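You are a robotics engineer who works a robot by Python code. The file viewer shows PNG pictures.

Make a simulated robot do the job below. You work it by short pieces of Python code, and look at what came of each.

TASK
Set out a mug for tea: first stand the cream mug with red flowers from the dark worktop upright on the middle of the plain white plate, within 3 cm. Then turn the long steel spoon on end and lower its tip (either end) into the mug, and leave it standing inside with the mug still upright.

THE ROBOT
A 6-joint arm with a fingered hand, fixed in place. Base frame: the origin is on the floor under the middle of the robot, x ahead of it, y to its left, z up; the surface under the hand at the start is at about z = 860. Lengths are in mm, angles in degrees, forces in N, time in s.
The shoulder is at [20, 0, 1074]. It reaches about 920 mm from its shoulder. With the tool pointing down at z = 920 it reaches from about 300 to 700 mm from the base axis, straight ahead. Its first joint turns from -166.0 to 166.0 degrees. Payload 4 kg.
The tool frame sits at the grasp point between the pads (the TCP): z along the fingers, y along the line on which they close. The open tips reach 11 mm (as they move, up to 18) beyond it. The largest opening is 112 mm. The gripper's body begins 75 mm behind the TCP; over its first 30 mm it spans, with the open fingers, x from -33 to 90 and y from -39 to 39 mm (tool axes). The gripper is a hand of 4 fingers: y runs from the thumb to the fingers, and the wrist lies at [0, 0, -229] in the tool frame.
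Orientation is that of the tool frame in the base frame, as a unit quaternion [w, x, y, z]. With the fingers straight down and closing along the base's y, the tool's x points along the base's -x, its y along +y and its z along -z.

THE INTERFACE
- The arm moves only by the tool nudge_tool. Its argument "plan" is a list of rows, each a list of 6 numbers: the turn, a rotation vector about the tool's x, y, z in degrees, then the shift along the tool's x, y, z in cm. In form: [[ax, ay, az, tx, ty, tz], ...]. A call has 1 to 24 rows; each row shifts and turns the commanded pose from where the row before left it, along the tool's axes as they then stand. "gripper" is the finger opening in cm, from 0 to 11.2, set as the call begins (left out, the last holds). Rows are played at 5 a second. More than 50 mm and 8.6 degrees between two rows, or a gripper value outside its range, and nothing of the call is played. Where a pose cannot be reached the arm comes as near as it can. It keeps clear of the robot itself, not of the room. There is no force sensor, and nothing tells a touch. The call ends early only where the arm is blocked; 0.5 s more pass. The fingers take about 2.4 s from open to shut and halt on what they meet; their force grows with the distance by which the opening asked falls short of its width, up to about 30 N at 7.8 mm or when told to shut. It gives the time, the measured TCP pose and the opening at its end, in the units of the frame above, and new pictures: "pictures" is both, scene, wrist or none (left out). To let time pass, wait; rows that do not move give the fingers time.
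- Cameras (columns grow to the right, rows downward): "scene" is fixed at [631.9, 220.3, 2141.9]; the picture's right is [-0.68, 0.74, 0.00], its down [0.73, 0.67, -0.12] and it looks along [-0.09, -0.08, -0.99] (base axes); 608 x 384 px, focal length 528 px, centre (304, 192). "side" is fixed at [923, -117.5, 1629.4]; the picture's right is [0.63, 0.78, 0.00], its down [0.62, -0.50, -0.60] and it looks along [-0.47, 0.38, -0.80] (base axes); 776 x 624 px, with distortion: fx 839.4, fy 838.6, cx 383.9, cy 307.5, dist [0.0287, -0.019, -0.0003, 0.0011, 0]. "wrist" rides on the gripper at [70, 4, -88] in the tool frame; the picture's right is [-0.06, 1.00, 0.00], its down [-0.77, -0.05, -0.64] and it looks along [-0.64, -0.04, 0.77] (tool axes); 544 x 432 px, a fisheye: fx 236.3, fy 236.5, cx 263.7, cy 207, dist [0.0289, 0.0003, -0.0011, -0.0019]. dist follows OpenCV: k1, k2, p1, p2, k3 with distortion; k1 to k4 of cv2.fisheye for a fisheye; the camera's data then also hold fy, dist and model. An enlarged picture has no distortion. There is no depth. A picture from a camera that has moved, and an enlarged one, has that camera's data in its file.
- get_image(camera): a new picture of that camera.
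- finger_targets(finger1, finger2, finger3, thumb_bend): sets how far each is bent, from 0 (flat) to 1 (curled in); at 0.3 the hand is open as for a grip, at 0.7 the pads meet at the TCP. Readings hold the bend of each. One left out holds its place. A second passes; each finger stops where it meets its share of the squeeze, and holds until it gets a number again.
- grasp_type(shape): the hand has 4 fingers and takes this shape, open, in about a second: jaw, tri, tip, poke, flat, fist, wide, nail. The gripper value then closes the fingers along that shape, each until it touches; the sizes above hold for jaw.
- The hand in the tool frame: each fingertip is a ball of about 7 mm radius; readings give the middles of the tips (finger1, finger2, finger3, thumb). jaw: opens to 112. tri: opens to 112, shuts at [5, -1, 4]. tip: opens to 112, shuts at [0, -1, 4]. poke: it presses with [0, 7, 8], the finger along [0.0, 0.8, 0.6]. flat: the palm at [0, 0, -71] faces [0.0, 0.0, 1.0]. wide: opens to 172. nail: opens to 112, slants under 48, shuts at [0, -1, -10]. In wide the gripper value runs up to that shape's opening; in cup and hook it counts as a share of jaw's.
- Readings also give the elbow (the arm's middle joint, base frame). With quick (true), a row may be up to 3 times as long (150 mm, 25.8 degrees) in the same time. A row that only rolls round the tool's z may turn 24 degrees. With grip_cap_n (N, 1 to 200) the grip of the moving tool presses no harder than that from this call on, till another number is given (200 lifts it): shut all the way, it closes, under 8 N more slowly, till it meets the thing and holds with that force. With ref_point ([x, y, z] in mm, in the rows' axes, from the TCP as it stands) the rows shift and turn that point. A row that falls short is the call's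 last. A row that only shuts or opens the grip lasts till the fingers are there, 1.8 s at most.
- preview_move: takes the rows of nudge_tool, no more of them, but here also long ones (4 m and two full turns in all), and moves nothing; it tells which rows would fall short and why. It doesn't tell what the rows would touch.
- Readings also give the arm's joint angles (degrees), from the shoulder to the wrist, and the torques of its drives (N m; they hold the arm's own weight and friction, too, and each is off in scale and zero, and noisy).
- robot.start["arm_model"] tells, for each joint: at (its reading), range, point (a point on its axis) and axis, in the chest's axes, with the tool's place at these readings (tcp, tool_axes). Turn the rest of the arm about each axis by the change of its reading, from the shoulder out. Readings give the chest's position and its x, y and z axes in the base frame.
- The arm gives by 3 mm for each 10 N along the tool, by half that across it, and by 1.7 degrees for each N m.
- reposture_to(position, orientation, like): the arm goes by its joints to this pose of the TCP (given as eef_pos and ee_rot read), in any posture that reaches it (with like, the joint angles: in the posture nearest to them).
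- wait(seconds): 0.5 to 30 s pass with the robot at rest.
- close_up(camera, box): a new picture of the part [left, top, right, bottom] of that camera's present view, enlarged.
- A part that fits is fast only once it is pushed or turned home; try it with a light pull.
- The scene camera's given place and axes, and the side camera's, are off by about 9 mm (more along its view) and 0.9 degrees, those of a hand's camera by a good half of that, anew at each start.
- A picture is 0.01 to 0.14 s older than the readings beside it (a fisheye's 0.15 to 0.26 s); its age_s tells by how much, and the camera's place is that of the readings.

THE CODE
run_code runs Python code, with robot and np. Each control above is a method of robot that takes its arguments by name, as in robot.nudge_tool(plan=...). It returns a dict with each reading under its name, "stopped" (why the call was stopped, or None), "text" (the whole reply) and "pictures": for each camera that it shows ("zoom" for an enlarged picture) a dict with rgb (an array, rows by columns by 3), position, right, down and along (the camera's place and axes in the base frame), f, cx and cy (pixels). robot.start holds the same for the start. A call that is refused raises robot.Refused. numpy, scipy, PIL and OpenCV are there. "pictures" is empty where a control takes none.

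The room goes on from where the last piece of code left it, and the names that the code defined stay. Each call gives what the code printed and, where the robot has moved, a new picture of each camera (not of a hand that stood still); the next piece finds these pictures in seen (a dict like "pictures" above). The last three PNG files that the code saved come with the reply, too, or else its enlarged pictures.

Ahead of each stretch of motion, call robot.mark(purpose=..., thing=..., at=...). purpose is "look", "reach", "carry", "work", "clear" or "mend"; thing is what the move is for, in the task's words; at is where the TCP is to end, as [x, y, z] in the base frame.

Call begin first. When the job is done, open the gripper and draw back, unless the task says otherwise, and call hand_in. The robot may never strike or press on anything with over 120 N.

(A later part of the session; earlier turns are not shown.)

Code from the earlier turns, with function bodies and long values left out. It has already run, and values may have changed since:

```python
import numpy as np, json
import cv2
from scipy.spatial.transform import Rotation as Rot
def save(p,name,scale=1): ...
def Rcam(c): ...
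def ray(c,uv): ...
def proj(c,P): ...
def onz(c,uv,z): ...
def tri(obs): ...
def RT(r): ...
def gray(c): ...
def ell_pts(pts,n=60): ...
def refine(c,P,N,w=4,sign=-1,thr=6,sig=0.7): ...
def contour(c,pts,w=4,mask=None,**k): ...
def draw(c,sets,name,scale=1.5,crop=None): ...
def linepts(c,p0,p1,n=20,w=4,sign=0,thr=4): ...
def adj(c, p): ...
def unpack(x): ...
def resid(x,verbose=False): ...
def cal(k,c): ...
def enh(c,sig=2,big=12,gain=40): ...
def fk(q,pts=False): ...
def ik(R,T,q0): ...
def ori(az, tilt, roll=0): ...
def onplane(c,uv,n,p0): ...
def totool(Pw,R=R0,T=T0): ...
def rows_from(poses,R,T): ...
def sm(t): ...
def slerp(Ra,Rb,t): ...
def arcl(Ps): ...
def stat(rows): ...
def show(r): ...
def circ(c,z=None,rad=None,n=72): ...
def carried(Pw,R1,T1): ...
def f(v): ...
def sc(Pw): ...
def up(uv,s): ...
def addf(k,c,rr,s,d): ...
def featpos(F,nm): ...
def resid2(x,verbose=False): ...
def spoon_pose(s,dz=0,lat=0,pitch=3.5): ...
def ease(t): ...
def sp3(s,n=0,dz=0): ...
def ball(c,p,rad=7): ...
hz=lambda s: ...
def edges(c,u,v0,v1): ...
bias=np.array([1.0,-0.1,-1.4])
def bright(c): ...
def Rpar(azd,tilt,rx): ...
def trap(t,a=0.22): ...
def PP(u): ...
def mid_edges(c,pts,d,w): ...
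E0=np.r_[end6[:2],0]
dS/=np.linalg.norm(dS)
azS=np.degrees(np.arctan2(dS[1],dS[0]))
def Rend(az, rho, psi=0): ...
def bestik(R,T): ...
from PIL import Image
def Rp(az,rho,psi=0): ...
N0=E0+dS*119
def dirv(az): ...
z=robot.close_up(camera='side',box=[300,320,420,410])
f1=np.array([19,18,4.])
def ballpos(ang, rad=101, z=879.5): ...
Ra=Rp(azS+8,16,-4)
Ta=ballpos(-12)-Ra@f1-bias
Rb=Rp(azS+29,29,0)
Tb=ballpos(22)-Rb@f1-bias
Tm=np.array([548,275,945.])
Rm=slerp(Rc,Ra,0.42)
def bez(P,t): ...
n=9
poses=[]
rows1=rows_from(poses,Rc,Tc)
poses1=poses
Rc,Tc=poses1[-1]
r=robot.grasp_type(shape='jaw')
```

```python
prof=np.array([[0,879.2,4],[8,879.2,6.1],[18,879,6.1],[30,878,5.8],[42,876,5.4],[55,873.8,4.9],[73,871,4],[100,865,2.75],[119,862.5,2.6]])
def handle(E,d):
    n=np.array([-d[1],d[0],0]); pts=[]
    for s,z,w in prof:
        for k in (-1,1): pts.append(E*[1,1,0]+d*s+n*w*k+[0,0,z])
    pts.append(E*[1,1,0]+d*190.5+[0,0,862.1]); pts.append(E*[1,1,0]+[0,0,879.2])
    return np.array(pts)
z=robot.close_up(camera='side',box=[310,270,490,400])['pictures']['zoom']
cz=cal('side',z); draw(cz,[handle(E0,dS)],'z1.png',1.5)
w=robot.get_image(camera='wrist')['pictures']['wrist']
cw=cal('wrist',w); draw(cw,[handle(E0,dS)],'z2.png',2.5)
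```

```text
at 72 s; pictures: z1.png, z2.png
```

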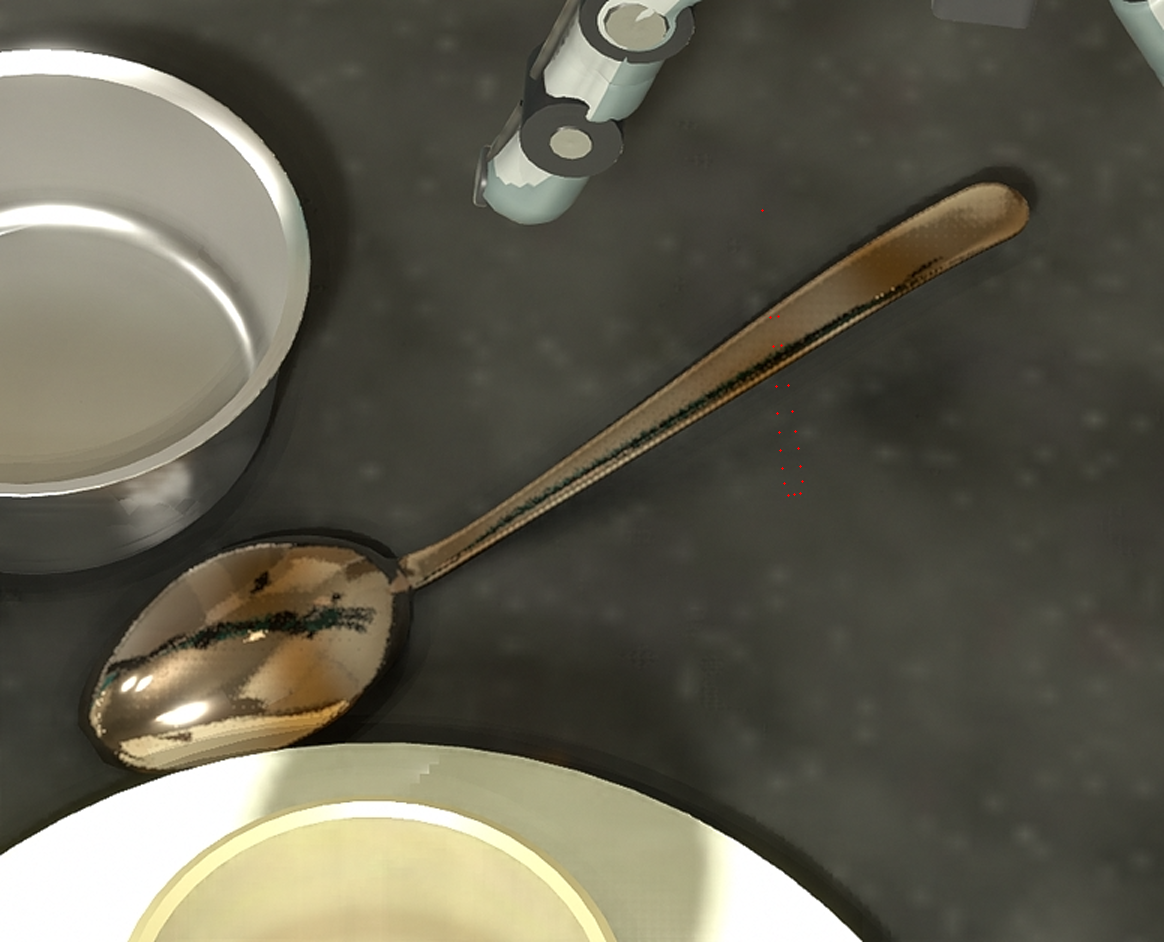

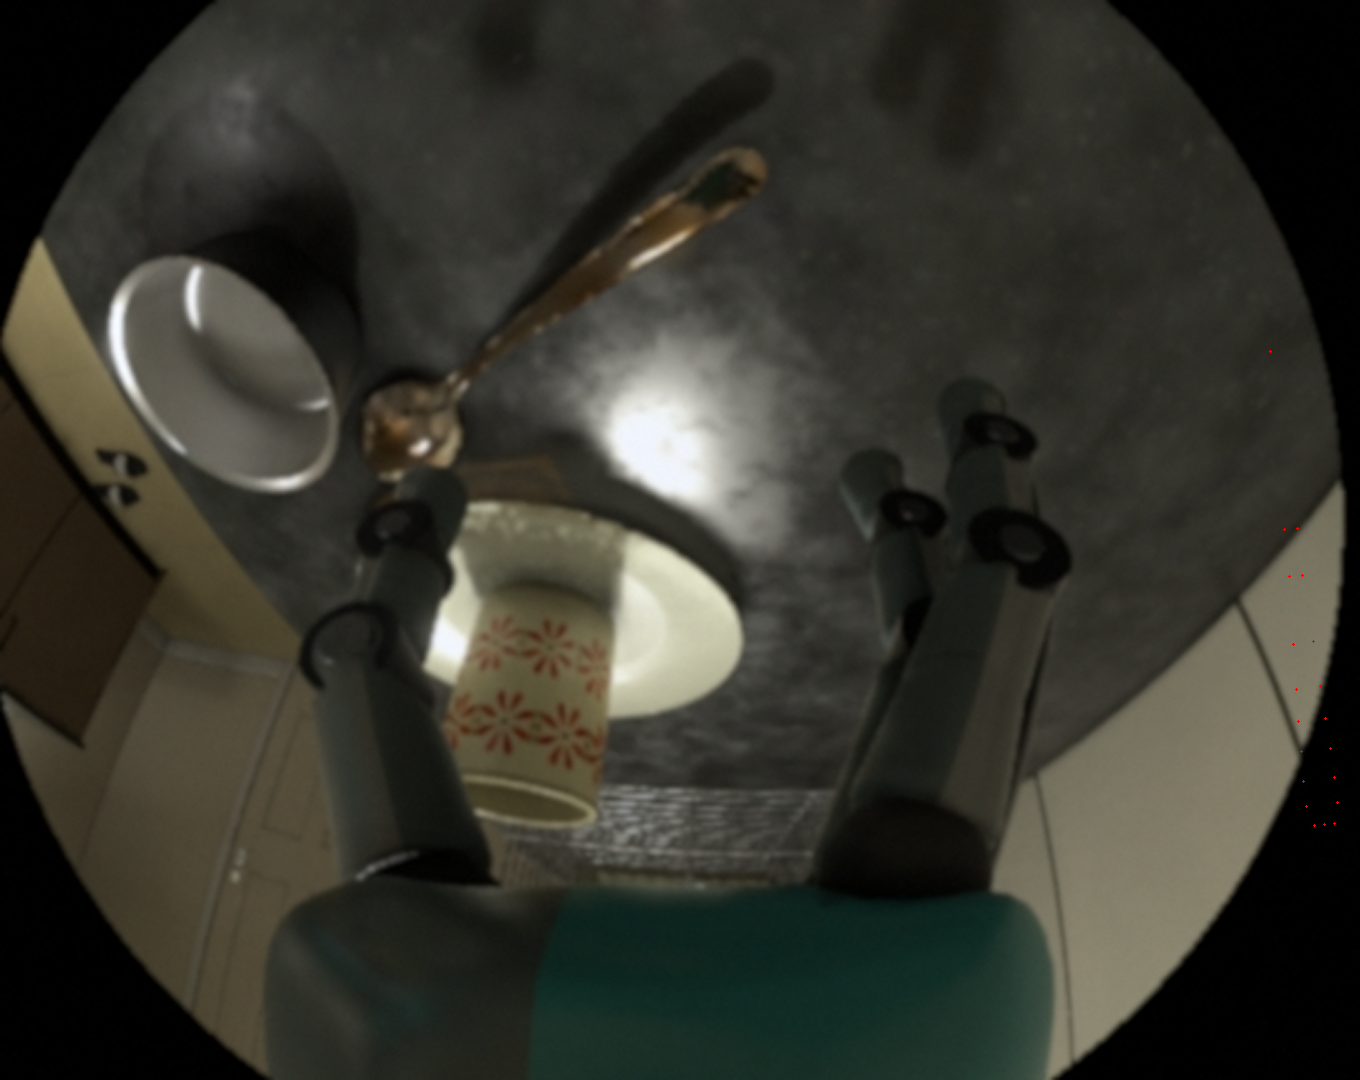

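```python
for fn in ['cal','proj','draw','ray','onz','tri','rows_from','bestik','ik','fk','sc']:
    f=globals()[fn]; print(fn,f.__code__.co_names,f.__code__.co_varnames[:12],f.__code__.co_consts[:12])
print({k:(v if k!='rgb' else v.shape) for k,v in z.items()})
print({k:(v if k!='rgb' else v.shape) for k,v in cz.items()})
```

```text
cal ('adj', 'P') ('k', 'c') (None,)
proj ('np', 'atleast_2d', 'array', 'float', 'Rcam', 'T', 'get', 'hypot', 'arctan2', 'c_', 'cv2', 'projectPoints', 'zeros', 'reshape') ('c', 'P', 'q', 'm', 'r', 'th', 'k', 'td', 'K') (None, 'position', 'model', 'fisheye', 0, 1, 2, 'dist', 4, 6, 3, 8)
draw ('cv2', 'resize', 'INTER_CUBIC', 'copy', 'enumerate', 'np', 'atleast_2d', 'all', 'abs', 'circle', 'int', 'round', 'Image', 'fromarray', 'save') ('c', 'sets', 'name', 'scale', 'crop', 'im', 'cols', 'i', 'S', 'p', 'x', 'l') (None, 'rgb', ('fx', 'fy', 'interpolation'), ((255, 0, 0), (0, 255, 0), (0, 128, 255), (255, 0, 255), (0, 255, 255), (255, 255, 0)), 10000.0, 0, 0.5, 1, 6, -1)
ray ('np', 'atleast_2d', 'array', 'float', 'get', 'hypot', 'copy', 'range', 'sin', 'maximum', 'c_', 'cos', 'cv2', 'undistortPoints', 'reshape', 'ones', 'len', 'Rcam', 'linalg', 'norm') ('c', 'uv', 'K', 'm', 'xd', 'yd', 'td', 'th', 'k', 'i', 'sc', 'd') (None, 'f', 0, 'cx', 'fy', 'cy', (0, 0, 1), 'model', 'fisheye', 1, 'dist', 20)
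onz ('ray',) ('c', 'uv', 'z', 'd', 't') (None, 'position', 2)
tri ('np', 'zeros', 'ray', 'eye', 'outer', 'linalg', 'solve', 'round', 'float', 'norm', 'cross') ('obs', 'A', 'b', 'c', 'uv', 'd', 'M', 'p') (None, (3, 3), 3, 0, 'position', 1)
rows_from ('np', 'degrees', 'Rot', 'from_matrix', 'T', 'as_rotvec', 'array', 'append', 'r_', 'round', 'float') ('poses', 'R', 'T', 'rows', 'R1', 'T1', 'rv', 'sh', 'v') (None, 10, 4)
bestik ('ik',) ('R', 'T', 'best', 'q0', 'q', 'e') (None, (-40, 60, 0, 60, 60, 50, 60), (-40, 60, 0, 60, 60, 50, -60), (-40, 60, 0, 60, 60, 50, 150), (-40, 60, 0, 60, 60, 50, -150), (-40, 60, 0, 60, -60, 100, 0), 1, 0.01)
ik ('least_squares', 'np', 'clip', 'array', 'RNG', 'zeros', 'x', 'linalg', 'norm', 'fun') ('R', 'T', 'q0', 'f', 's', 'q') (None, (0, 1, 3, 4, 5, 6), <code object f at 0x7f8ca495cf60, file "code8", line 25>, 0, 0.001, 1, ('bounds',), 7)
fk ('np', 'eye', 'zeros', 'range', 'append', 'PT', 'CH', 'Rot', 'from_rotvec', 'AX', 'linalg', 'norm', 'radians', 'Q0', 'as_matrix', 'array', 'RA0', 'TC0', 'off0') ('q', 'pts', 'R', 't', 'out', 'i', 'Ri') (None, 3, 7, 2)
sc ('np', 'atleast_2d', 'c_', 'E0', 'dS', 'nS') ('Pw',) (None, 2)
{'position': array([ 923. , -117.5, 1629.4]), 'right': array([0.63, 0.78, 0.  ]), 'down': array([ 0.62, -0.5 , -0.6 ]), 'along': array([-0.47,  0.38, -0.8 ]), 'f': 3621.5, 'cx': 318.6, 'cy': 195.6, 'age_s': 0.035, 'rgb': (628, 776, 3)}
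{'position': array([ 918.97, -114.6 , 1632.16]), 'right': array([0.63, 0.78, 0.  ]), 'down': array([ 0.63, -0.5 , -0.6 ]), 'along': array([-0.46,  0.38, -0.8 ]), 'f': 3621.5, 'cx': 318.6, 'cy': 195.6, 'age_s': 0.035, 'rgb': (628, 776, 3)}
at 72 s; pictures: none, as the robot has not moved
```

```python
def ov(c,sets,name,scale=1.5,crop=None):
    im=cv2.resize(c['rgb'],None,fx=scale,fy=scale,interpolation=cv2.INTER_CUBIC).copy()
    cols=[(255,0,0),(0,255,0),(0,160,255),(255,0,255),(0,255,255),(255,255,0)]
    for i,S in enumerate(sets):
        for p in proj(c,S):
            if np.all(np.abs(p)<1e4): cv2.circle(im,(int(round((p[0]+.5)*scale-.5)),int(round((p[1]+.5)*scale-.5))),2,cols[i%6],-1)
    if crop is not None:
        l,t,r_,b_=[int(v*scale) for v in crop]; im=im[t:b_,l:r_]
    Image.fromarray(im).save(name)
ov(cz,[handle(E0,dS)],'z1.png',1.5); ov(cw,[handle(E0,dS)],'z2.png',4,crop=[120,20,360,220])
```

```text
at 72 s; pictures: z1.png, z2.png
```

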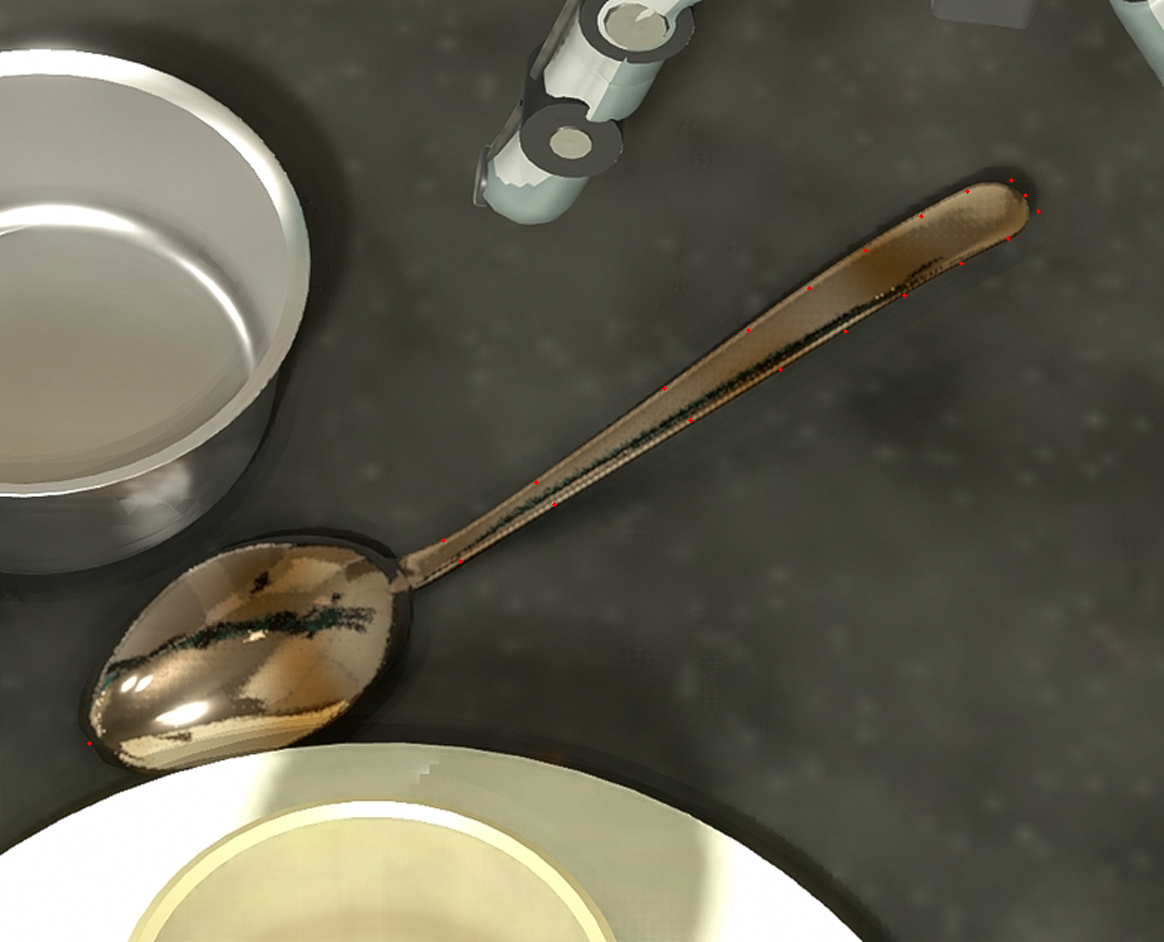

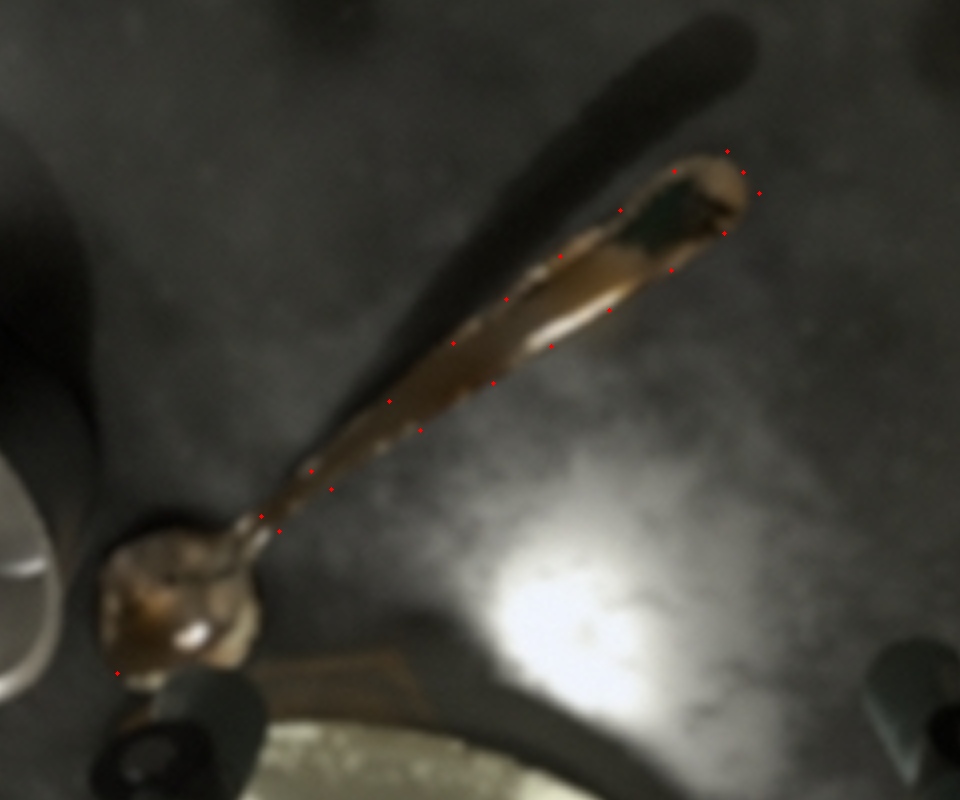

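```python
f1=np.array([19,19,4.5]); f2=np.array([0,19,4.5]); th_=np.array([0,-20,3.5])
Ta=ballpos(-12)-Ra@f1-bias
poses=[]
# A: descent with the rest of the turn (10 rows), B: push (9 rows), C: round the end (8 rows)
nA=9
for i in range(1,nA+1):
    t=i/nA
    poses.append((slerp(Rc,Ra,trap(min(t*1.08,1),0.2)),bez([Tc,Tc+[16,8,-4],Ta+[4,0,25],Ta],trap(t,0.25))))
nB=8
for i in range(1,nB+1):
    u=trap(i/nB,0.25); R=slerp(Ra,Rb,u)
    poses.append((R,ballpos(-12+34*u)-R@f1-bias))
azN=azS+29; dN=dirv(azN); nN=np.array([-dN[1],dN[0],0]); EN=N0-dN*119
pb=ballpos(22); print('push end (s,n)',(pb-EN)@dN,(pb-EN)@nN)
def W(s,n,z): return EN*[1,1,0]+dN*s+nN*n+[0,0,z]
nC=7
for i in range(1,nC+1):
    u=trap(i/nC,0.25)
    p=bez([pb,W(0,24,880),W(-30,22,880),W(-20,-19,876)],u)
    poses.append((Rb,p-Rb@f1-bias))
    print(np.round([(p-EN)@dN,(p-EN)@nN,p[2]],1),'thumb',np.round([(p-Rb@f1+Rb@th_-EN)@dN,(p-Rb@f1+Rb@th_-EN)@nN,(p-Rb@f1+Rb@th_)[2]],1))
rows2=rows_from(poses,Rc,Tc); stat(rows2); poses2=poses
q=np.array(r['joint angles'] if 'joint angles' in r else r['joint_angles'],float)
for R,T in poses:
    q,e=ik(R,T,q); print(np.round(q).astype(int).tolist(),round(e,1),end=' ; ')
print(robot.preview_move(plan=rows2)['text'])
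```

```text
push end (s,n) 18.752838684226464 12.308803683919903
[ 15.6  14.1 879.6] thumb [ 49.2  33.1 899.4]
[  5.7  17.7 879.7] thumb [ 39.3  36.7 899.5]
[ -6.1  18.1 879.6] thumb [ 27.5  37.1 899.4]
[-15.9  13.3 879.1] thumb [ 17.7  32.3 898.9]
[-21.4   2.2 878.1] thumb [ 12.2  21.2 897.8]
[-21.3 -12.6 876.6] thumb [ 12.3   6.4 896.4]
[-20. -19. 876.] thumb [ 13.6  -0.  895.8]
n 24 mm [ 2.  5.  8.  9.  9. 10. 11.  7.  2.  2.  7. 10. 10.  9.  9.  7.  2.  4.
 11. 12. 11. 12. 15.  7.] deg [2.1 6.  7.  7.  7.  7.  6.7 3.5 0.2 1.  3.  3.9 3.9 3.9 3.9 3.  1.  0.
 0.  0.  0.  0.  0.  0. ]
[-33, 52, 0, 68, 18, 62, -31] 0.0 ; [-34, 53, 0, 65, 21, 63, -39] 0.0 ; [-35, 56, 0, 62, 25, 65, -49] 0.0 ; [-35, 58, 0, 59, 29, 66, -59] 0.0 ; [-36, 60, 0, 56, 32, 66, -68] 0.0 ; [-37, 62, 0, 55, 35, 66, -76] 0.0 ; [-38, 63, 0, 54, 36, 65, -84] 0.0 ; [-38, 63, 0, 55, 36, 64, -86] 0.0 ; [-38, 64, 0, 55, 36, 63, -86] 0.0 ; [-38, 64, 0, 55, 37, 63, -88] 0.0 ; [-40, 64, 0, 55, 40, 63, -91] 0.0 ; [-42, 64, 0, 56, 43, 62, -96] 0.0 ; [-43, 64, 0, 58, 46, 61, -99] 0.0 ; [-45, 63, 0, 60, 48, 59, -103] 0.0 ; [-46, 63, 0, 62, 50, 58, -105] 0.0 ; [-47, 62, 0, 64, 51, 56, -107] 0.0 ; [-48, 62, 0, 65, 51, 56, -107] 0.0 ; [-48, 62, 0, 63, 52, 56, -108] 0.0 ; [-49, 64, 0, 59, 55, 58, -111] 0.0 ; [-50, 66, 0, 56, 58, 60, -114] 0.0 ; [-51, 66, 0, 56, 58, 60, -113] 0.0 ; [-52, 63, 0, 61, 54, 59, -107] 0.0 ; [-52, 60, 0, 69, 49, 56, -101] 0.0 ; [-52, 59, 0, 71, 47, 55, -99] 0.0 ; every row is in reach
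fingertips at the last pose, as now bent (base frame): [[430.0, 368.0, 856.0], [450.0, 370.0, 857.0], [465.0, 383.0, 856.0], [489.0, 277.0, 914.0]]
at 72 s; pictures: scene, wrist, side
```

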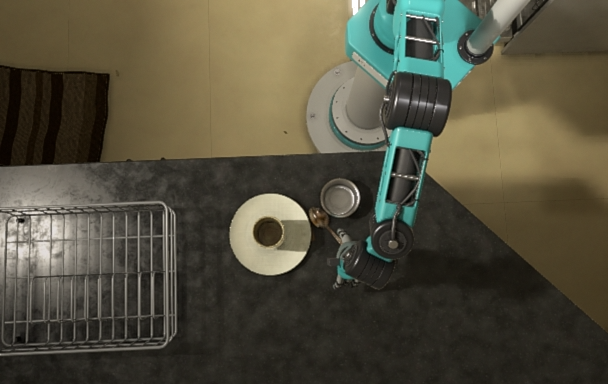

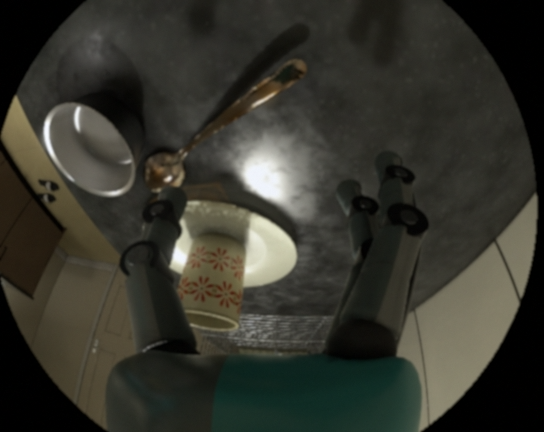

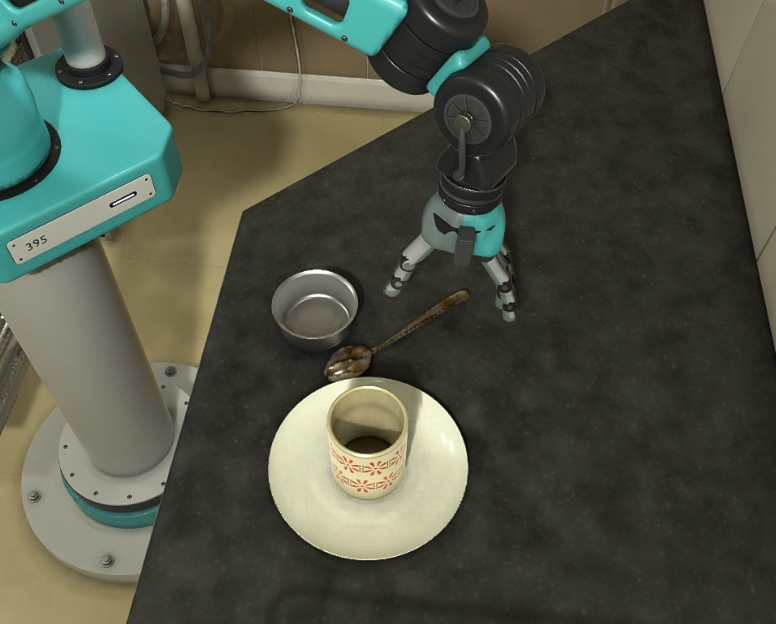

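```python
robot.mark(purpose='mend',thing='long steel spoon',at=[float(v) for v in np.round(poses2[-1][1])])
r=robot.nudge_tool(plan=rows2,gripper=2.4); Rc,Tc=poses2[-1]
print(r['text']); print(Tc)
z=robot.close_up(camera='side',box=[290,230,470,400])['pictures']['zoom']
cz=cal('side',z); ov(cz,[handle(EN,dN)],'z1.png',1.5)
w=robot.get_image(camera='wrist')['pictures']['wrist']
cw=cal('wrist',w); ov(cw,[handle(EN,dN)],'z2.png',2.5)
```

```text
time: 77.5
eef_pos: [468.5, 328.4, 890.8]
ee_rot: [0.05, -0.189, 0.949, -0.246]
grip_width: 23.2
shape: jaw
bend: [0.62, 0.61, 0.61, 0.61]
fingertips: [[19.1, 19.2, 5.2], [-0.5, 19.2, 4.8], [-19.5, 18.7, 4.9], [-0.6, -20.5, 3.0]]
joint angles: [-52.4, 59.4, 0.0, 70.9, 47.9, 55.4, -99.1]
joint torques: [1.4, -21.78, -1.26, -4.23, 0.45, -0.29, -0.1]
elbow: [238.6, 282.0, 1237.3]
joints allow a turn about the tool's z of: [270.0, -70.0]
chest position: [0.6, 1.1, 1074.5]
chest axes: [[1.0, 0.0, 0.0], [0.0, 1.0, 0.0], [0.0, 0.0, 1.0]]
[467.01 326.16 890.55]
at 78 s; pictures: scene, wrist, side, z1.png, z2.png
```

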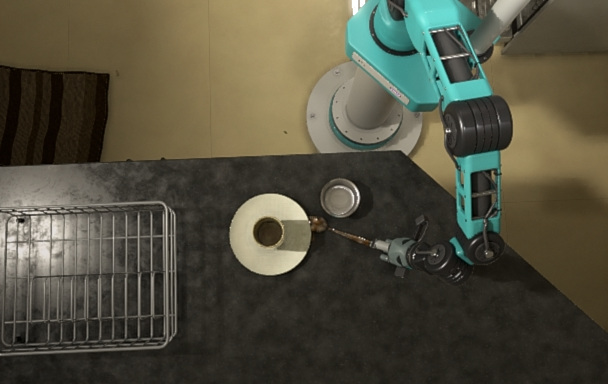

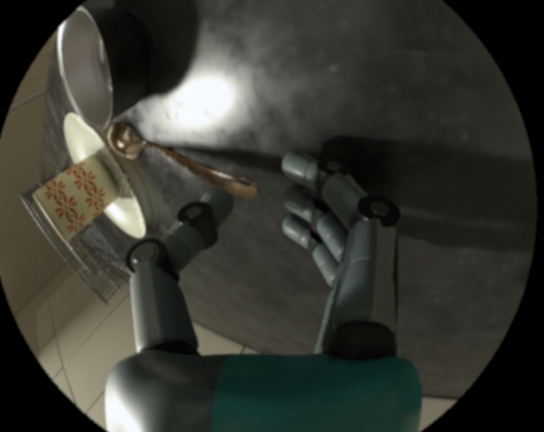

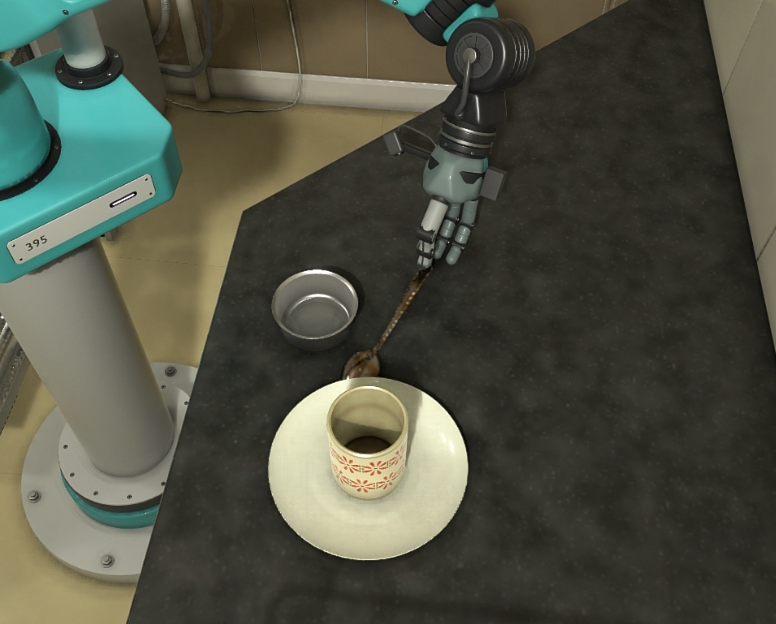

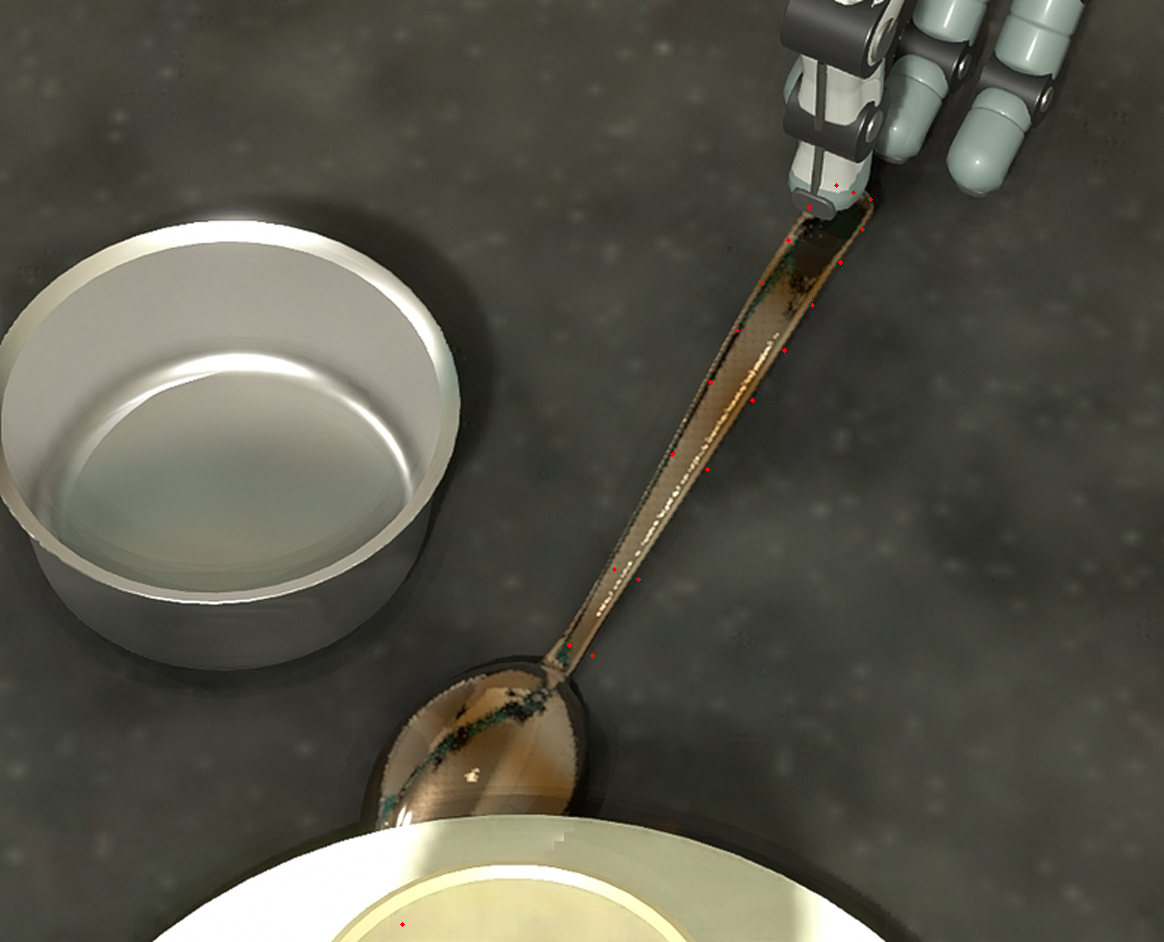

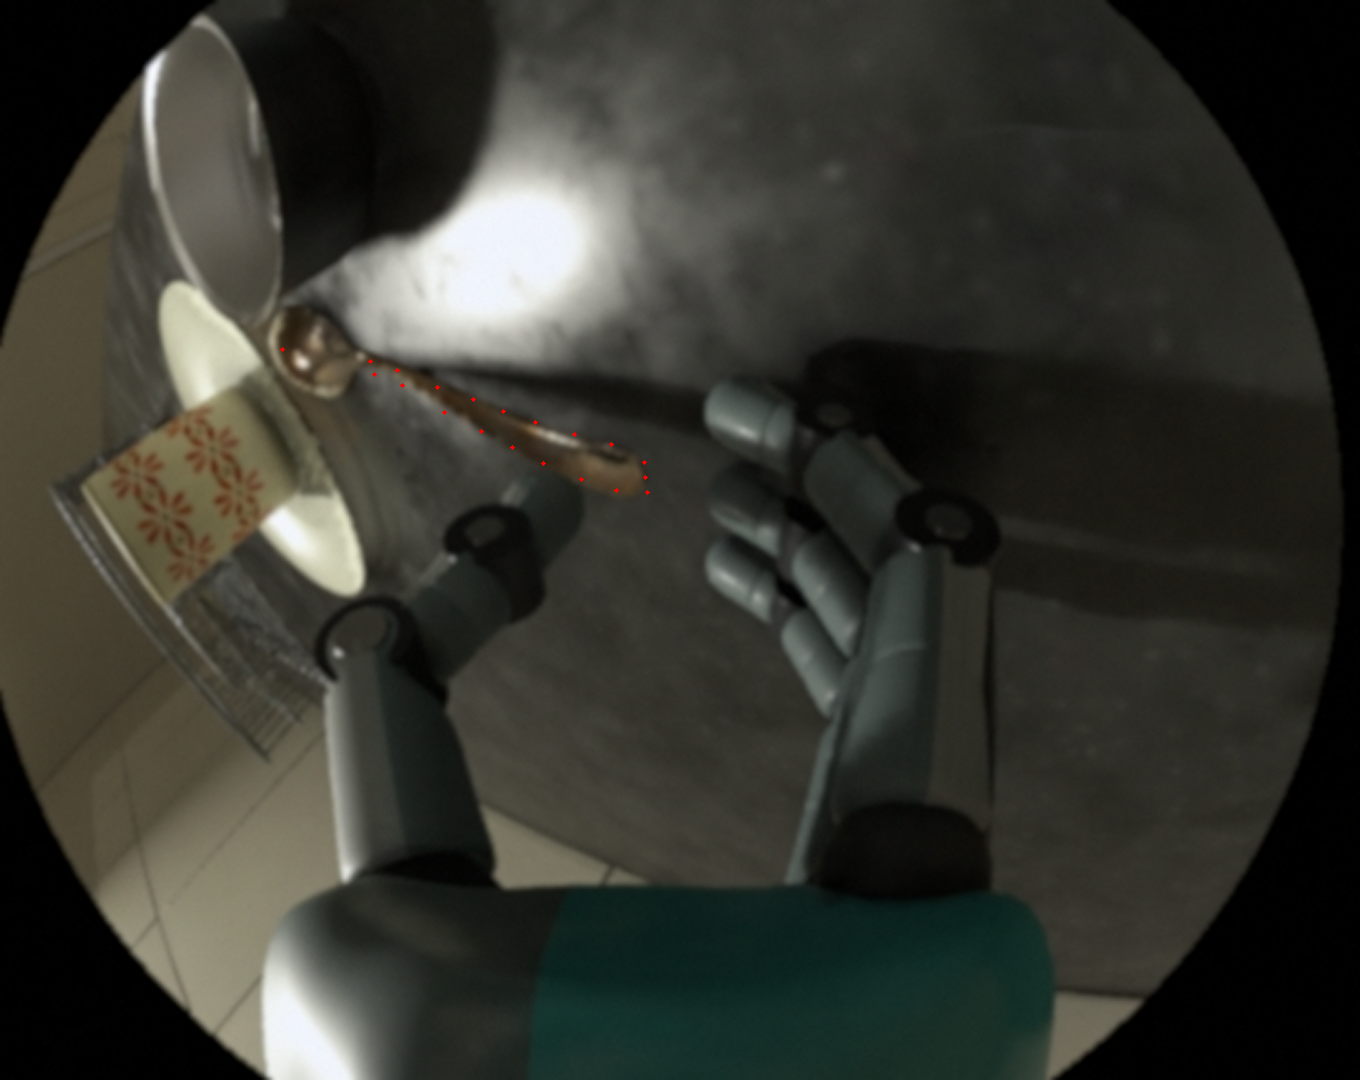

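```python
Rr,Tr=RT(r); tips=np.array(r['fingertips']); tw=tips@Rr.T+Tr
print('reading-cmd',Tr-Tc,'rot err',np.degrees(Rot.from_matrix(Rc.T@Rr).as_rotvec()))
def sn(P): P=np.atleast_2d(P); return np.c_[(P-EN)@dN,(P-EN)@nN,P[:,2]]
print(sn(tw))
def sph(c,p,rad,n=24):
    v=p-c['position']; v/=np.linalg.norm(v); a=np.cross(v,[0,0,1.]); a/=np.linalg.norm(a); b=np.cross(v,a)
    t=np.linspace(0,2*np.pi,n,endpoint=False); return p+rad*(np.outer(np.cos(t),a)+np.outer(np.sin(t),b))
RB=[6.6,6.6,6.6,8]
z=robot.close_up(camera='side',box=[385,215,485,315])['pictures']['zoom']; cz=cal('side',z)
ov(cz,[handle(EN,dN)]+[sph(cz,p,k) for p,k in zip(tw,RB)],'z1.png',1.8)
zs=robot.close_up(camera='scene',box=[300,200,410,280])['pictures']['zoom']; cs=cal('scene',zs)
ov(cs,[handle(EN,dN)]+[sph(cs,p,k,12) for p,k in zip(tw,RB)],'z2.png',2.2)
zw=robot.close_up(camera='wrist',box=[170,120,360,270])['pictures']['zoom']; cw=cal('wrist',zw)
ov(cw,[handle(EN,dN)]+[sph(cw,p,k) for p,k in zip(tw,RB)],'z3.png',2.2)
print(z['rgb'].shape,zs['rgb'].shape,zw['rgb'].shape)
```

```text
reading-cmd [1.49 2.24 0.25] rot err [ 0.09 -0.1   0.05]
[[-21.78 -17.72 876.89]
 [-21.98   1.88 877.27]
 [-21.5   20.88 877.46]
 [ 11.84   1.94 898.15]]
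(628, 776, 3) (384, 608, 3) (544, 544, 3)
at 78 s; pictures: z1.png, z2.png, z3.png
```

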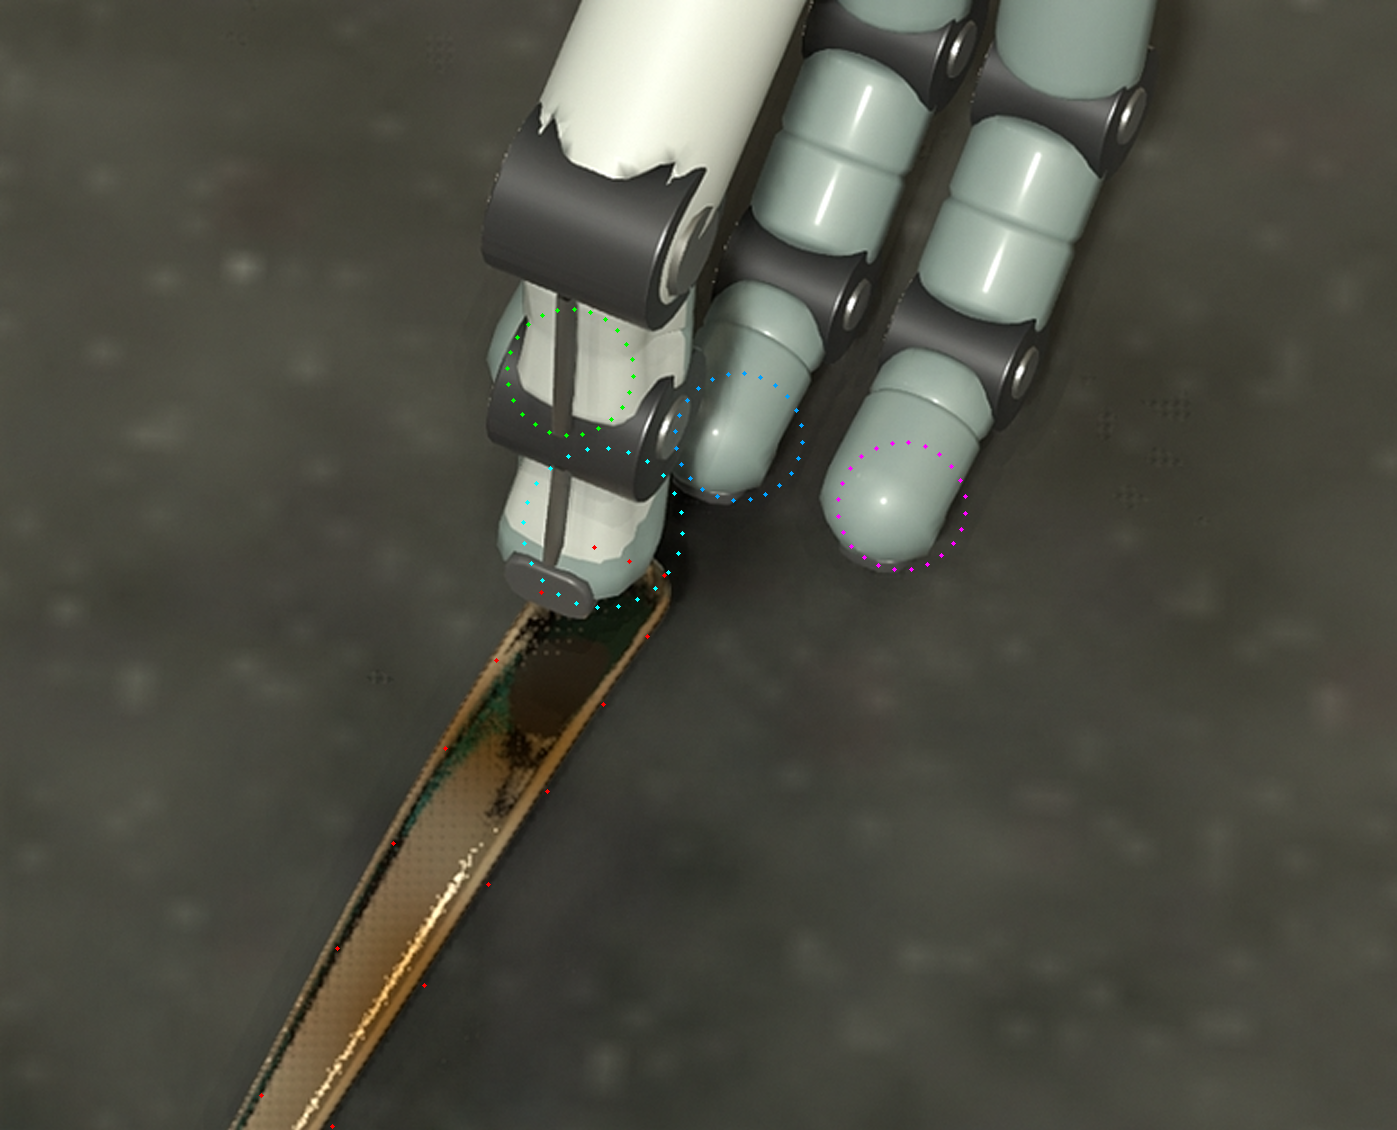

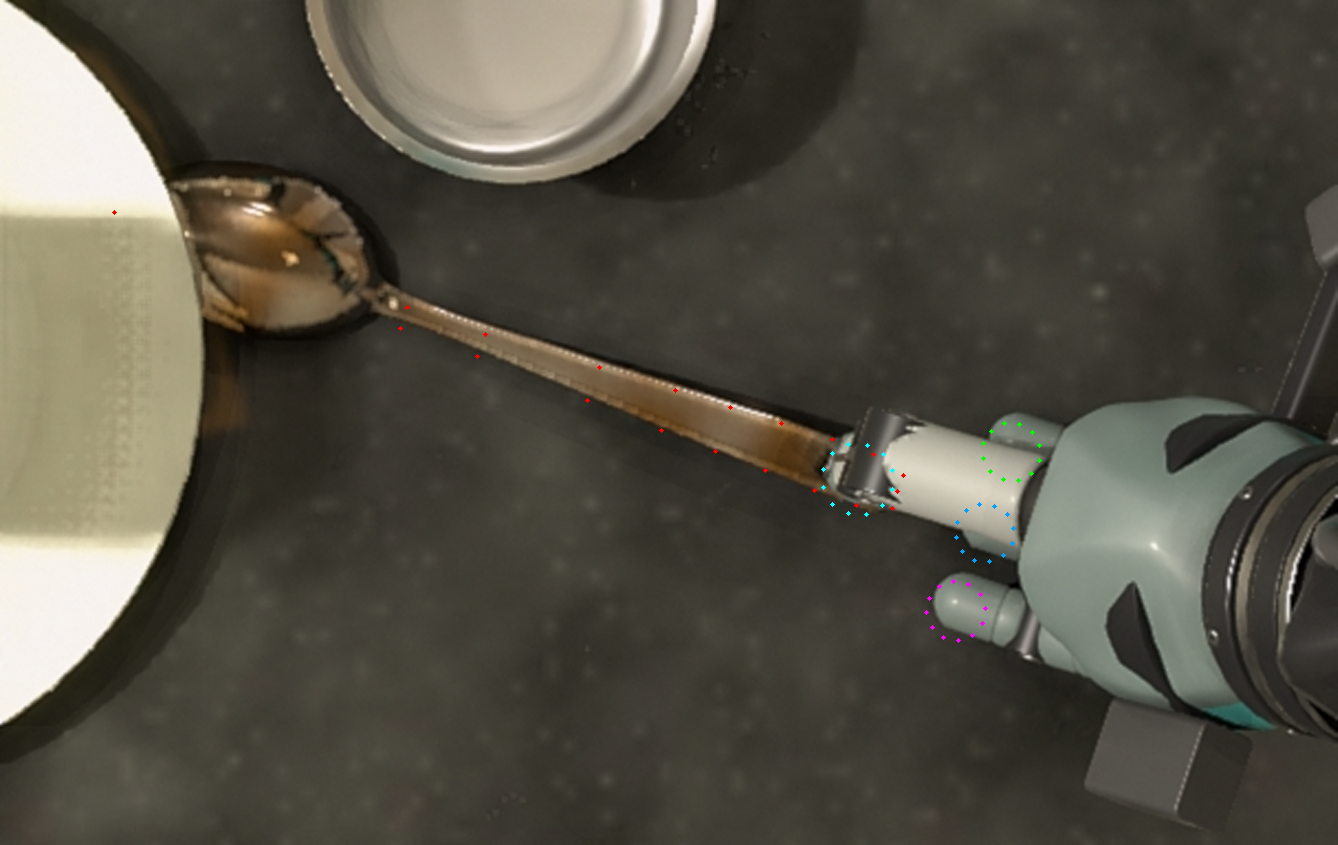

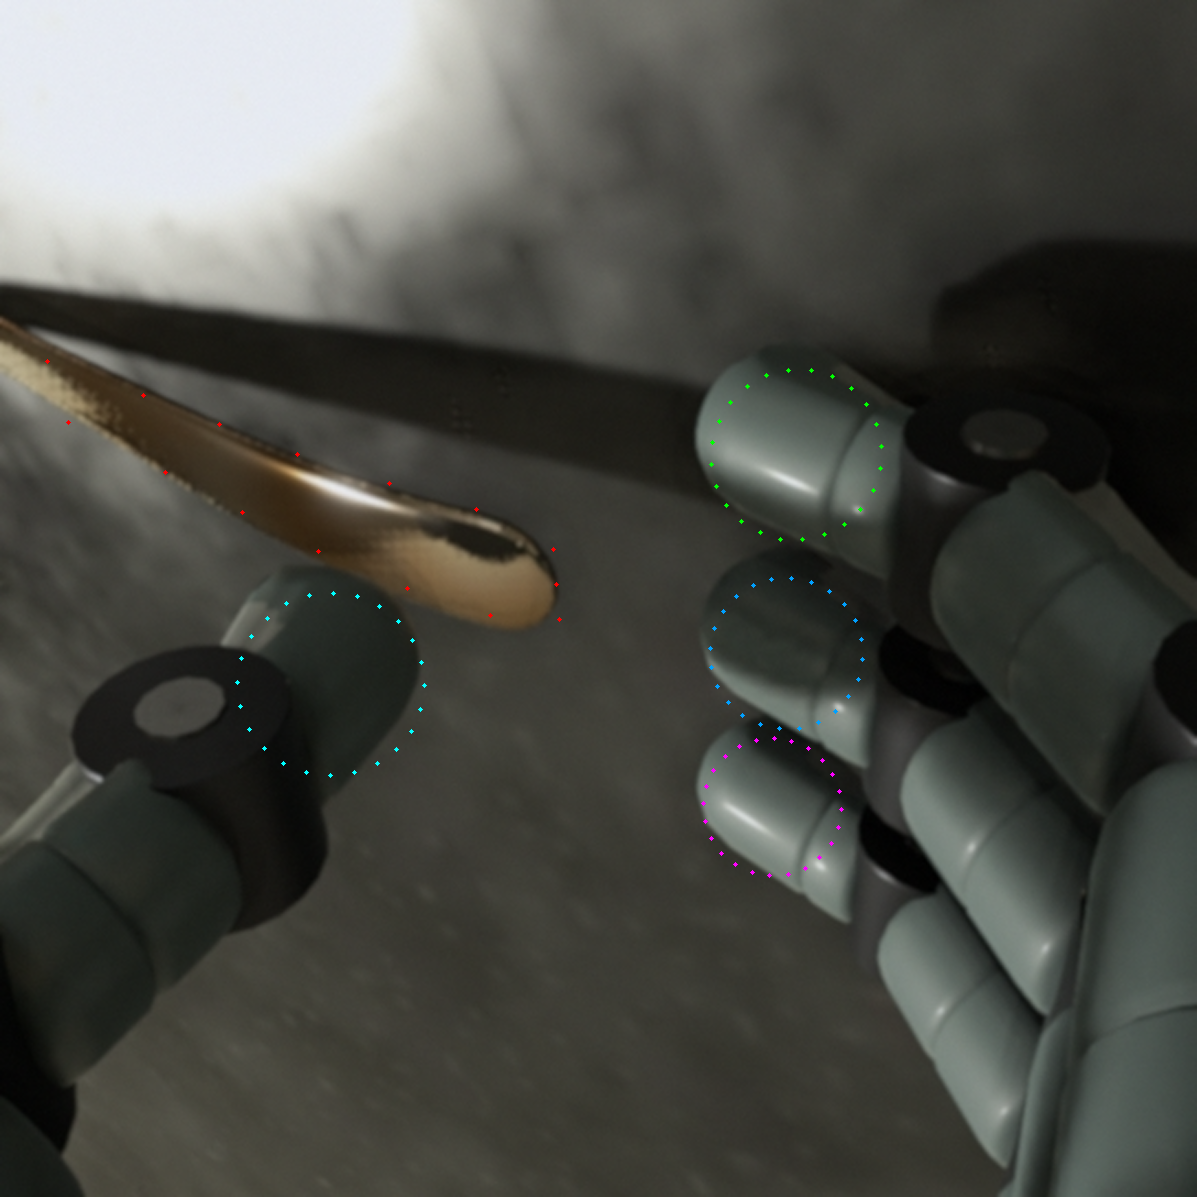

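```python
def U(p,s): return (np.array(p,float)+.5)/s-.5
f3=tri([(cz,U((884,499),1.8)),(cs,U((964,604),2.2))]); print('f3',f3)
thb=tri([(cz,U((579,523),1.8)),(cs,U((863,470),2.2))]); print('thumb',thb)
g=lambda x: x[0] if isinstance(x,tuple) else x
print(sn(g(f3)),sn(g(thb)))
# fit: hand offset (3), wrist cam offset (3), handle (n0, daz, dz, s0)
from scipy.optimize import least_squares
sg=np.linspace(3,125,245); zg=np.interp(sg,prof[:,0],prof[:,1]); wg=np.interp(sg,[3,8,18,30,42,55,73,100,125],[5,6.1,6.1,5.8,5.4,4.9,4,2.75,2.6])
obsH=[(0,1.8,-1,[(520,616),(470,690),(430,757),(390,837),(335,943),(232,1125)]),(0,1.8,1,[(640,645),(595,708),(540,788),(478,885),(412,985),(322,1125)]),
      (1,2.2,-1,[(400,290),(600,360),(730,402),(825,437)]),(1,2.2,1,[(390,317),(590,392),(720,447),(820,490)]),
      (2,2.2,-1,[(50,352),(143,392),(220,424),(298,455),(390,487),(478,511)]),(2,2.2,1,[(70,414),(165,474),(243,519),(320,560),(408,600),(490,627)])]
obsB=[(0,1.8,2,(884,499)),(0,1.8,1,(716,432)),(0,1.8,3,(579,523)),(1,2.2,2,(964,604)),(1,2.2,0,(1020,443)),(2,2.2,0,(782,432)),(2,2.2,1,(779,621)),(2,2.2,2,(766,790)),(2,2.2,3,(328,657))]
tn=np.array([[19,19,5],[0,19,5],[-19,19,5],[0,-20.3,3.2]])
def cams(x):
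    c2=dict(cw); c2['position']=cw['position']+x[3:6]; return [cz,cs,c2]
def res(x):
    C=cams(x); out=[]; d=dirv(azN+x[7]); n=np.array([-d[1],d[0],0]); E=EN+nN*x[6]+dN*x[9]
    for k,s_,b,uv in obsB:
        p=Rc@tn[b]+Tc+x[:3]; c=C[k]; mm=np.linalg.norm(p-c['position'])/c['f']
        out+=list((proj(c,p)[0]-U(uv,s_))*mm/0.4)
    for k,s_,sd,pts in obsH:
        c=C[k]; ctr=E+np.outer(sg,d)+np.outer(zg+x[8]*(1-sg/119),[0,0,1]); pc=proj(c,ctr); mm=np.linalg.norm(ctr[50]-c['position'])/c['f']
        # centre line distance minus a per-view half width factor
        for uv in pts:
            u=U(uv,s_); i=np.argmin(np.linalg.norm(proj(c,ctr+np.outer(wg*sd,n))-u,axis=1)); i=min(i,len(sg)-2)
            pe=proj(c,ctr[i:i+2]+np.outer((wg[i:i+2]+x[10+k])*sd,n)); t=pe[1]-pe[0]; t/=np.linalg.norm(t); v=u-pe[0]
            out.append((t[0]*v[1]-t[1]*v[0])*mm/0.4)
    out+=list(x[3:6]/2); 
    e=proj(C[2],E+[0,0,879.2+x[8]])[0]-U((556,590),2.2); out.append(e[0]*0.17/0.5)
    return np.array(out)
s=least_squares(res,np.zeros(13),diff_step=1e-3,x_scale=1); x=s.x
print('hand-cmd',x[:3],'cam',x[3:6],'handle n0,daz,dz,s0',x[6:10],'width',x[10:],'rms',np.sqrt(np.mean(s.fun**2)))
print(np.sqrt(np.diag(np.linalg.inv(s.jac.T@s.jac))))
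print('balls',sn(tn@Rc.T+Tc+x[:3]))
xfit=x
```

```text
f3 (array([478.41, 349.3 , 875.56]), [0.2, 0.2])
thumb (array([473.76, 310.34, 896.59]), [0.2, 0.2])
[[-23.03  18.51 875.56]] [[ 11.16  -0.71 896.59]]
hand-cmd [-0.87  2.42 -1.  ] cam [-0.97  1.68 -0.85] handle n0,daz,dz,s0 [-0.04 -1.11  0.27 -3.01] width [0.09 0.15 0.4 ] rms 0.8244239575352683
[0.21 0.24 0.41 0.74 0.33 0.77 0.19 0.15 0.54 0.81 0.12 0.14 0.17]
balls [[-22.81 -19.76 875.96]
 [-22.81  -0.76 875.96]
 [-22.81  18.24 875.96]
 [ 10.69  -0.76 896.59]]
at 78 s; pictures: none, as the robot has not moved
```

```python
C=cams(xfit); Th=Tc+xfit[:3]
def tool(P): return (np.array(P)-Th)@Rc
for name,uv in [('hub1',(1005,432)),('rim left',(905,440)),('rim right',(1108,450)),('rim top',(1000,390))]:
    p=g(onplane(C[2],U(uv,2.2),Rc[:,0],Th+Rc[:,0]*27.5)); p=np.array(p).reshape(-1,3)[0]; print(name,tool(p),sn(p))
for name,uv in [('hub3 d',(1020,373)),('hub3 m',(1128,116))]:
    p=g(onplane(C[0],U(uv,1.8),Rc[:,0],Th-Rc[:,0]*27.5)); p=np.array(p).reshape(-1,3)[0]; print(name,tool(p),sn(p))
for name,uv in [('thumb d',(670,430)),('thumb m',(692,252))]:
    p=g(onplane(C[0],U(uv,1.8),Rc[:,0],Th-Rc[:,0]*10.0)); p=np.array(p).reshape(-1,3)[0]; print(name,tool(p),sn(p))
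```

```text
hub1 [ 27.5   31.   -10.93] [[-41.03 -28.26 884.08]]
rim left [ 27.5   24.52 -11.4 ] [[-35.59 -28.26 887.64]]
rim right [ 27.5   36.77 -13.67] [[-47.4  -28.26 883.68]]
rim top [27.5  31.95 -5.35] [[-39.15 -28.26 878.74]]
hub3 d [-27.5   25.3  -11.01] [[-36.08  26.74 886.91]]
hub3 m [-27.5   36.95 -37.19] [[-58.96  26.74 904.16]]
thumb d [-10.   -33.93 -15.21] [[ 13.69   9.24 919.3 ]]
thumb m [-10.   -44.08 -37.53] [[ 11.74   9.24 943.74]]
at 78 s; pictures: none, as the robot has not moved
```

```python
azN=azN+xfit[7]; EN=EN+nN*xfit[6]+dN*xfit[9]; dN=dirv(azN); nN=np.array([-dN[1],dN[0],0]); off=xfit[:3].copy()
print(EN,azN)
f2=np.array([0,17,4.8]); q=np.array(r['joint angles'] if 'joint angles' in r else r['joint_angles'],float); qn=q.copy()
for rho in (34,36,38,40,42):
    for sk,psi in ((0,0),(3,0),(3,-2),(5,-3)):
        R=Rp(azN+sk,rho,psi); out=[]
        for s_ in (-13,11):
            qq,e=ik(R,W(s_,0,869.3)-R@f2-off,qn); out.append(f"{np.round(qq[[0,1,3,4,5,6]]).astype(int).tolist()} e={e:.1f}")
        print(rho,sk,psi,' | '.join(out))
```

```text
[468.95 323.69   0.  ] -68.56484460509449
34 0 0 [-54, 64, 65, 58, 56, -106] e=0.0 | [-52, 62, 70, 54, 53, -103] e=0.0
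34 3 0 [-54, 63, 68, 55, 54, -105] e=0.0 | [-52, 61, 73, 52, 51, -103] e=0.0
34 3 -2 [-54, 61, 72, 53, 51, -102] e=0.0 | [-52, 59, 76, 50, 48, -100] e=0.0
34 5 -3 [-54, 60, 75, 50, 48, -100] e=0.0 | [-52, 58, 79, 48, 45, -99] e=0.0
36 0 0 [-55, 66, 62, 64, 57, -110] e=0.0 | [-53, 63, 68, 59, 54, -106] e=0.0
36 3 0 [-55, 64, 66, 60, 54, -108] e=0.0 | [-53, 62, 71, 56, 51, -106] e=0.0
36 3 -2 [-55, 63, 70, 57, 51, -104] e=0.0 | [-53, 61, 75, 53, 48, -102] e=0.0
36 5 -3 [-55, 61, 73, 54, 48, -103] e=0.0 | [-53, 59, 78, 51, 45, -101] e=0.0
38 0 0 [-56, 69, 57, 70, 57, -116] e=0.0 | [-53, 65, 65, 63, 54, -110] e=0.0
38 3 0 [-56, 66, 63, 65, 55, -112] e=0.0 | [-54, 64, 69, 60, 52, -108] e=0.0
38 3 -2 [-56, 64, 67, 61, 52, -107] e=0.0 | [-54, 62, 73, 57, 49, -105] e=0.0
38 5 -3 [-56, 62, 71, 57, 48, -105] e=0.0 | [-54, 60, 76, 54, 45, -103] e=0.0
40 0 0 [-57, 72, 50, 79, 58, -125] e=0.0 | [-54, 67, 62, 68, 55, -114] e=0.0
40 3 0 [-57, 69, 59, 70, 55, -117] e=0.0 | [-54, 65, 66, 64, 52, -111] e=0.0
40 3 -2 [-57, 66, 64, 65, 52, -111] e=0.0 | [-55, 64, 71, 61, 49, -107] e=0.0
40 5 -3 [-57, 64, 69, 61, 49, -108] e=0.0 | [-55, 62, 74, 58, 46, -105] e=0.0
42 0 0 [-57, 74, 47, 84, 57, -129] e=3.0 | [-55, 70, 58, 74, 55, -119] e=0.0
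42 3 0 [-57, 71, 54, 77, 55, -123] e=0.0 | [-55, 67, 63, 69, 52, -115] e=0.0
42 3 -2 [-58, 68, 61, 70, 52, -115] e=0.0 | [-55, 65, 68, 65, 49, -110] e=0.0
42 5 -3 [-58, 66, 67, 65, 49, -111] e=0.0 | [-56, 63, 73, 61, 46, -107] e=0.0
at 78 s; pictures: none, as the robot has not moved
```

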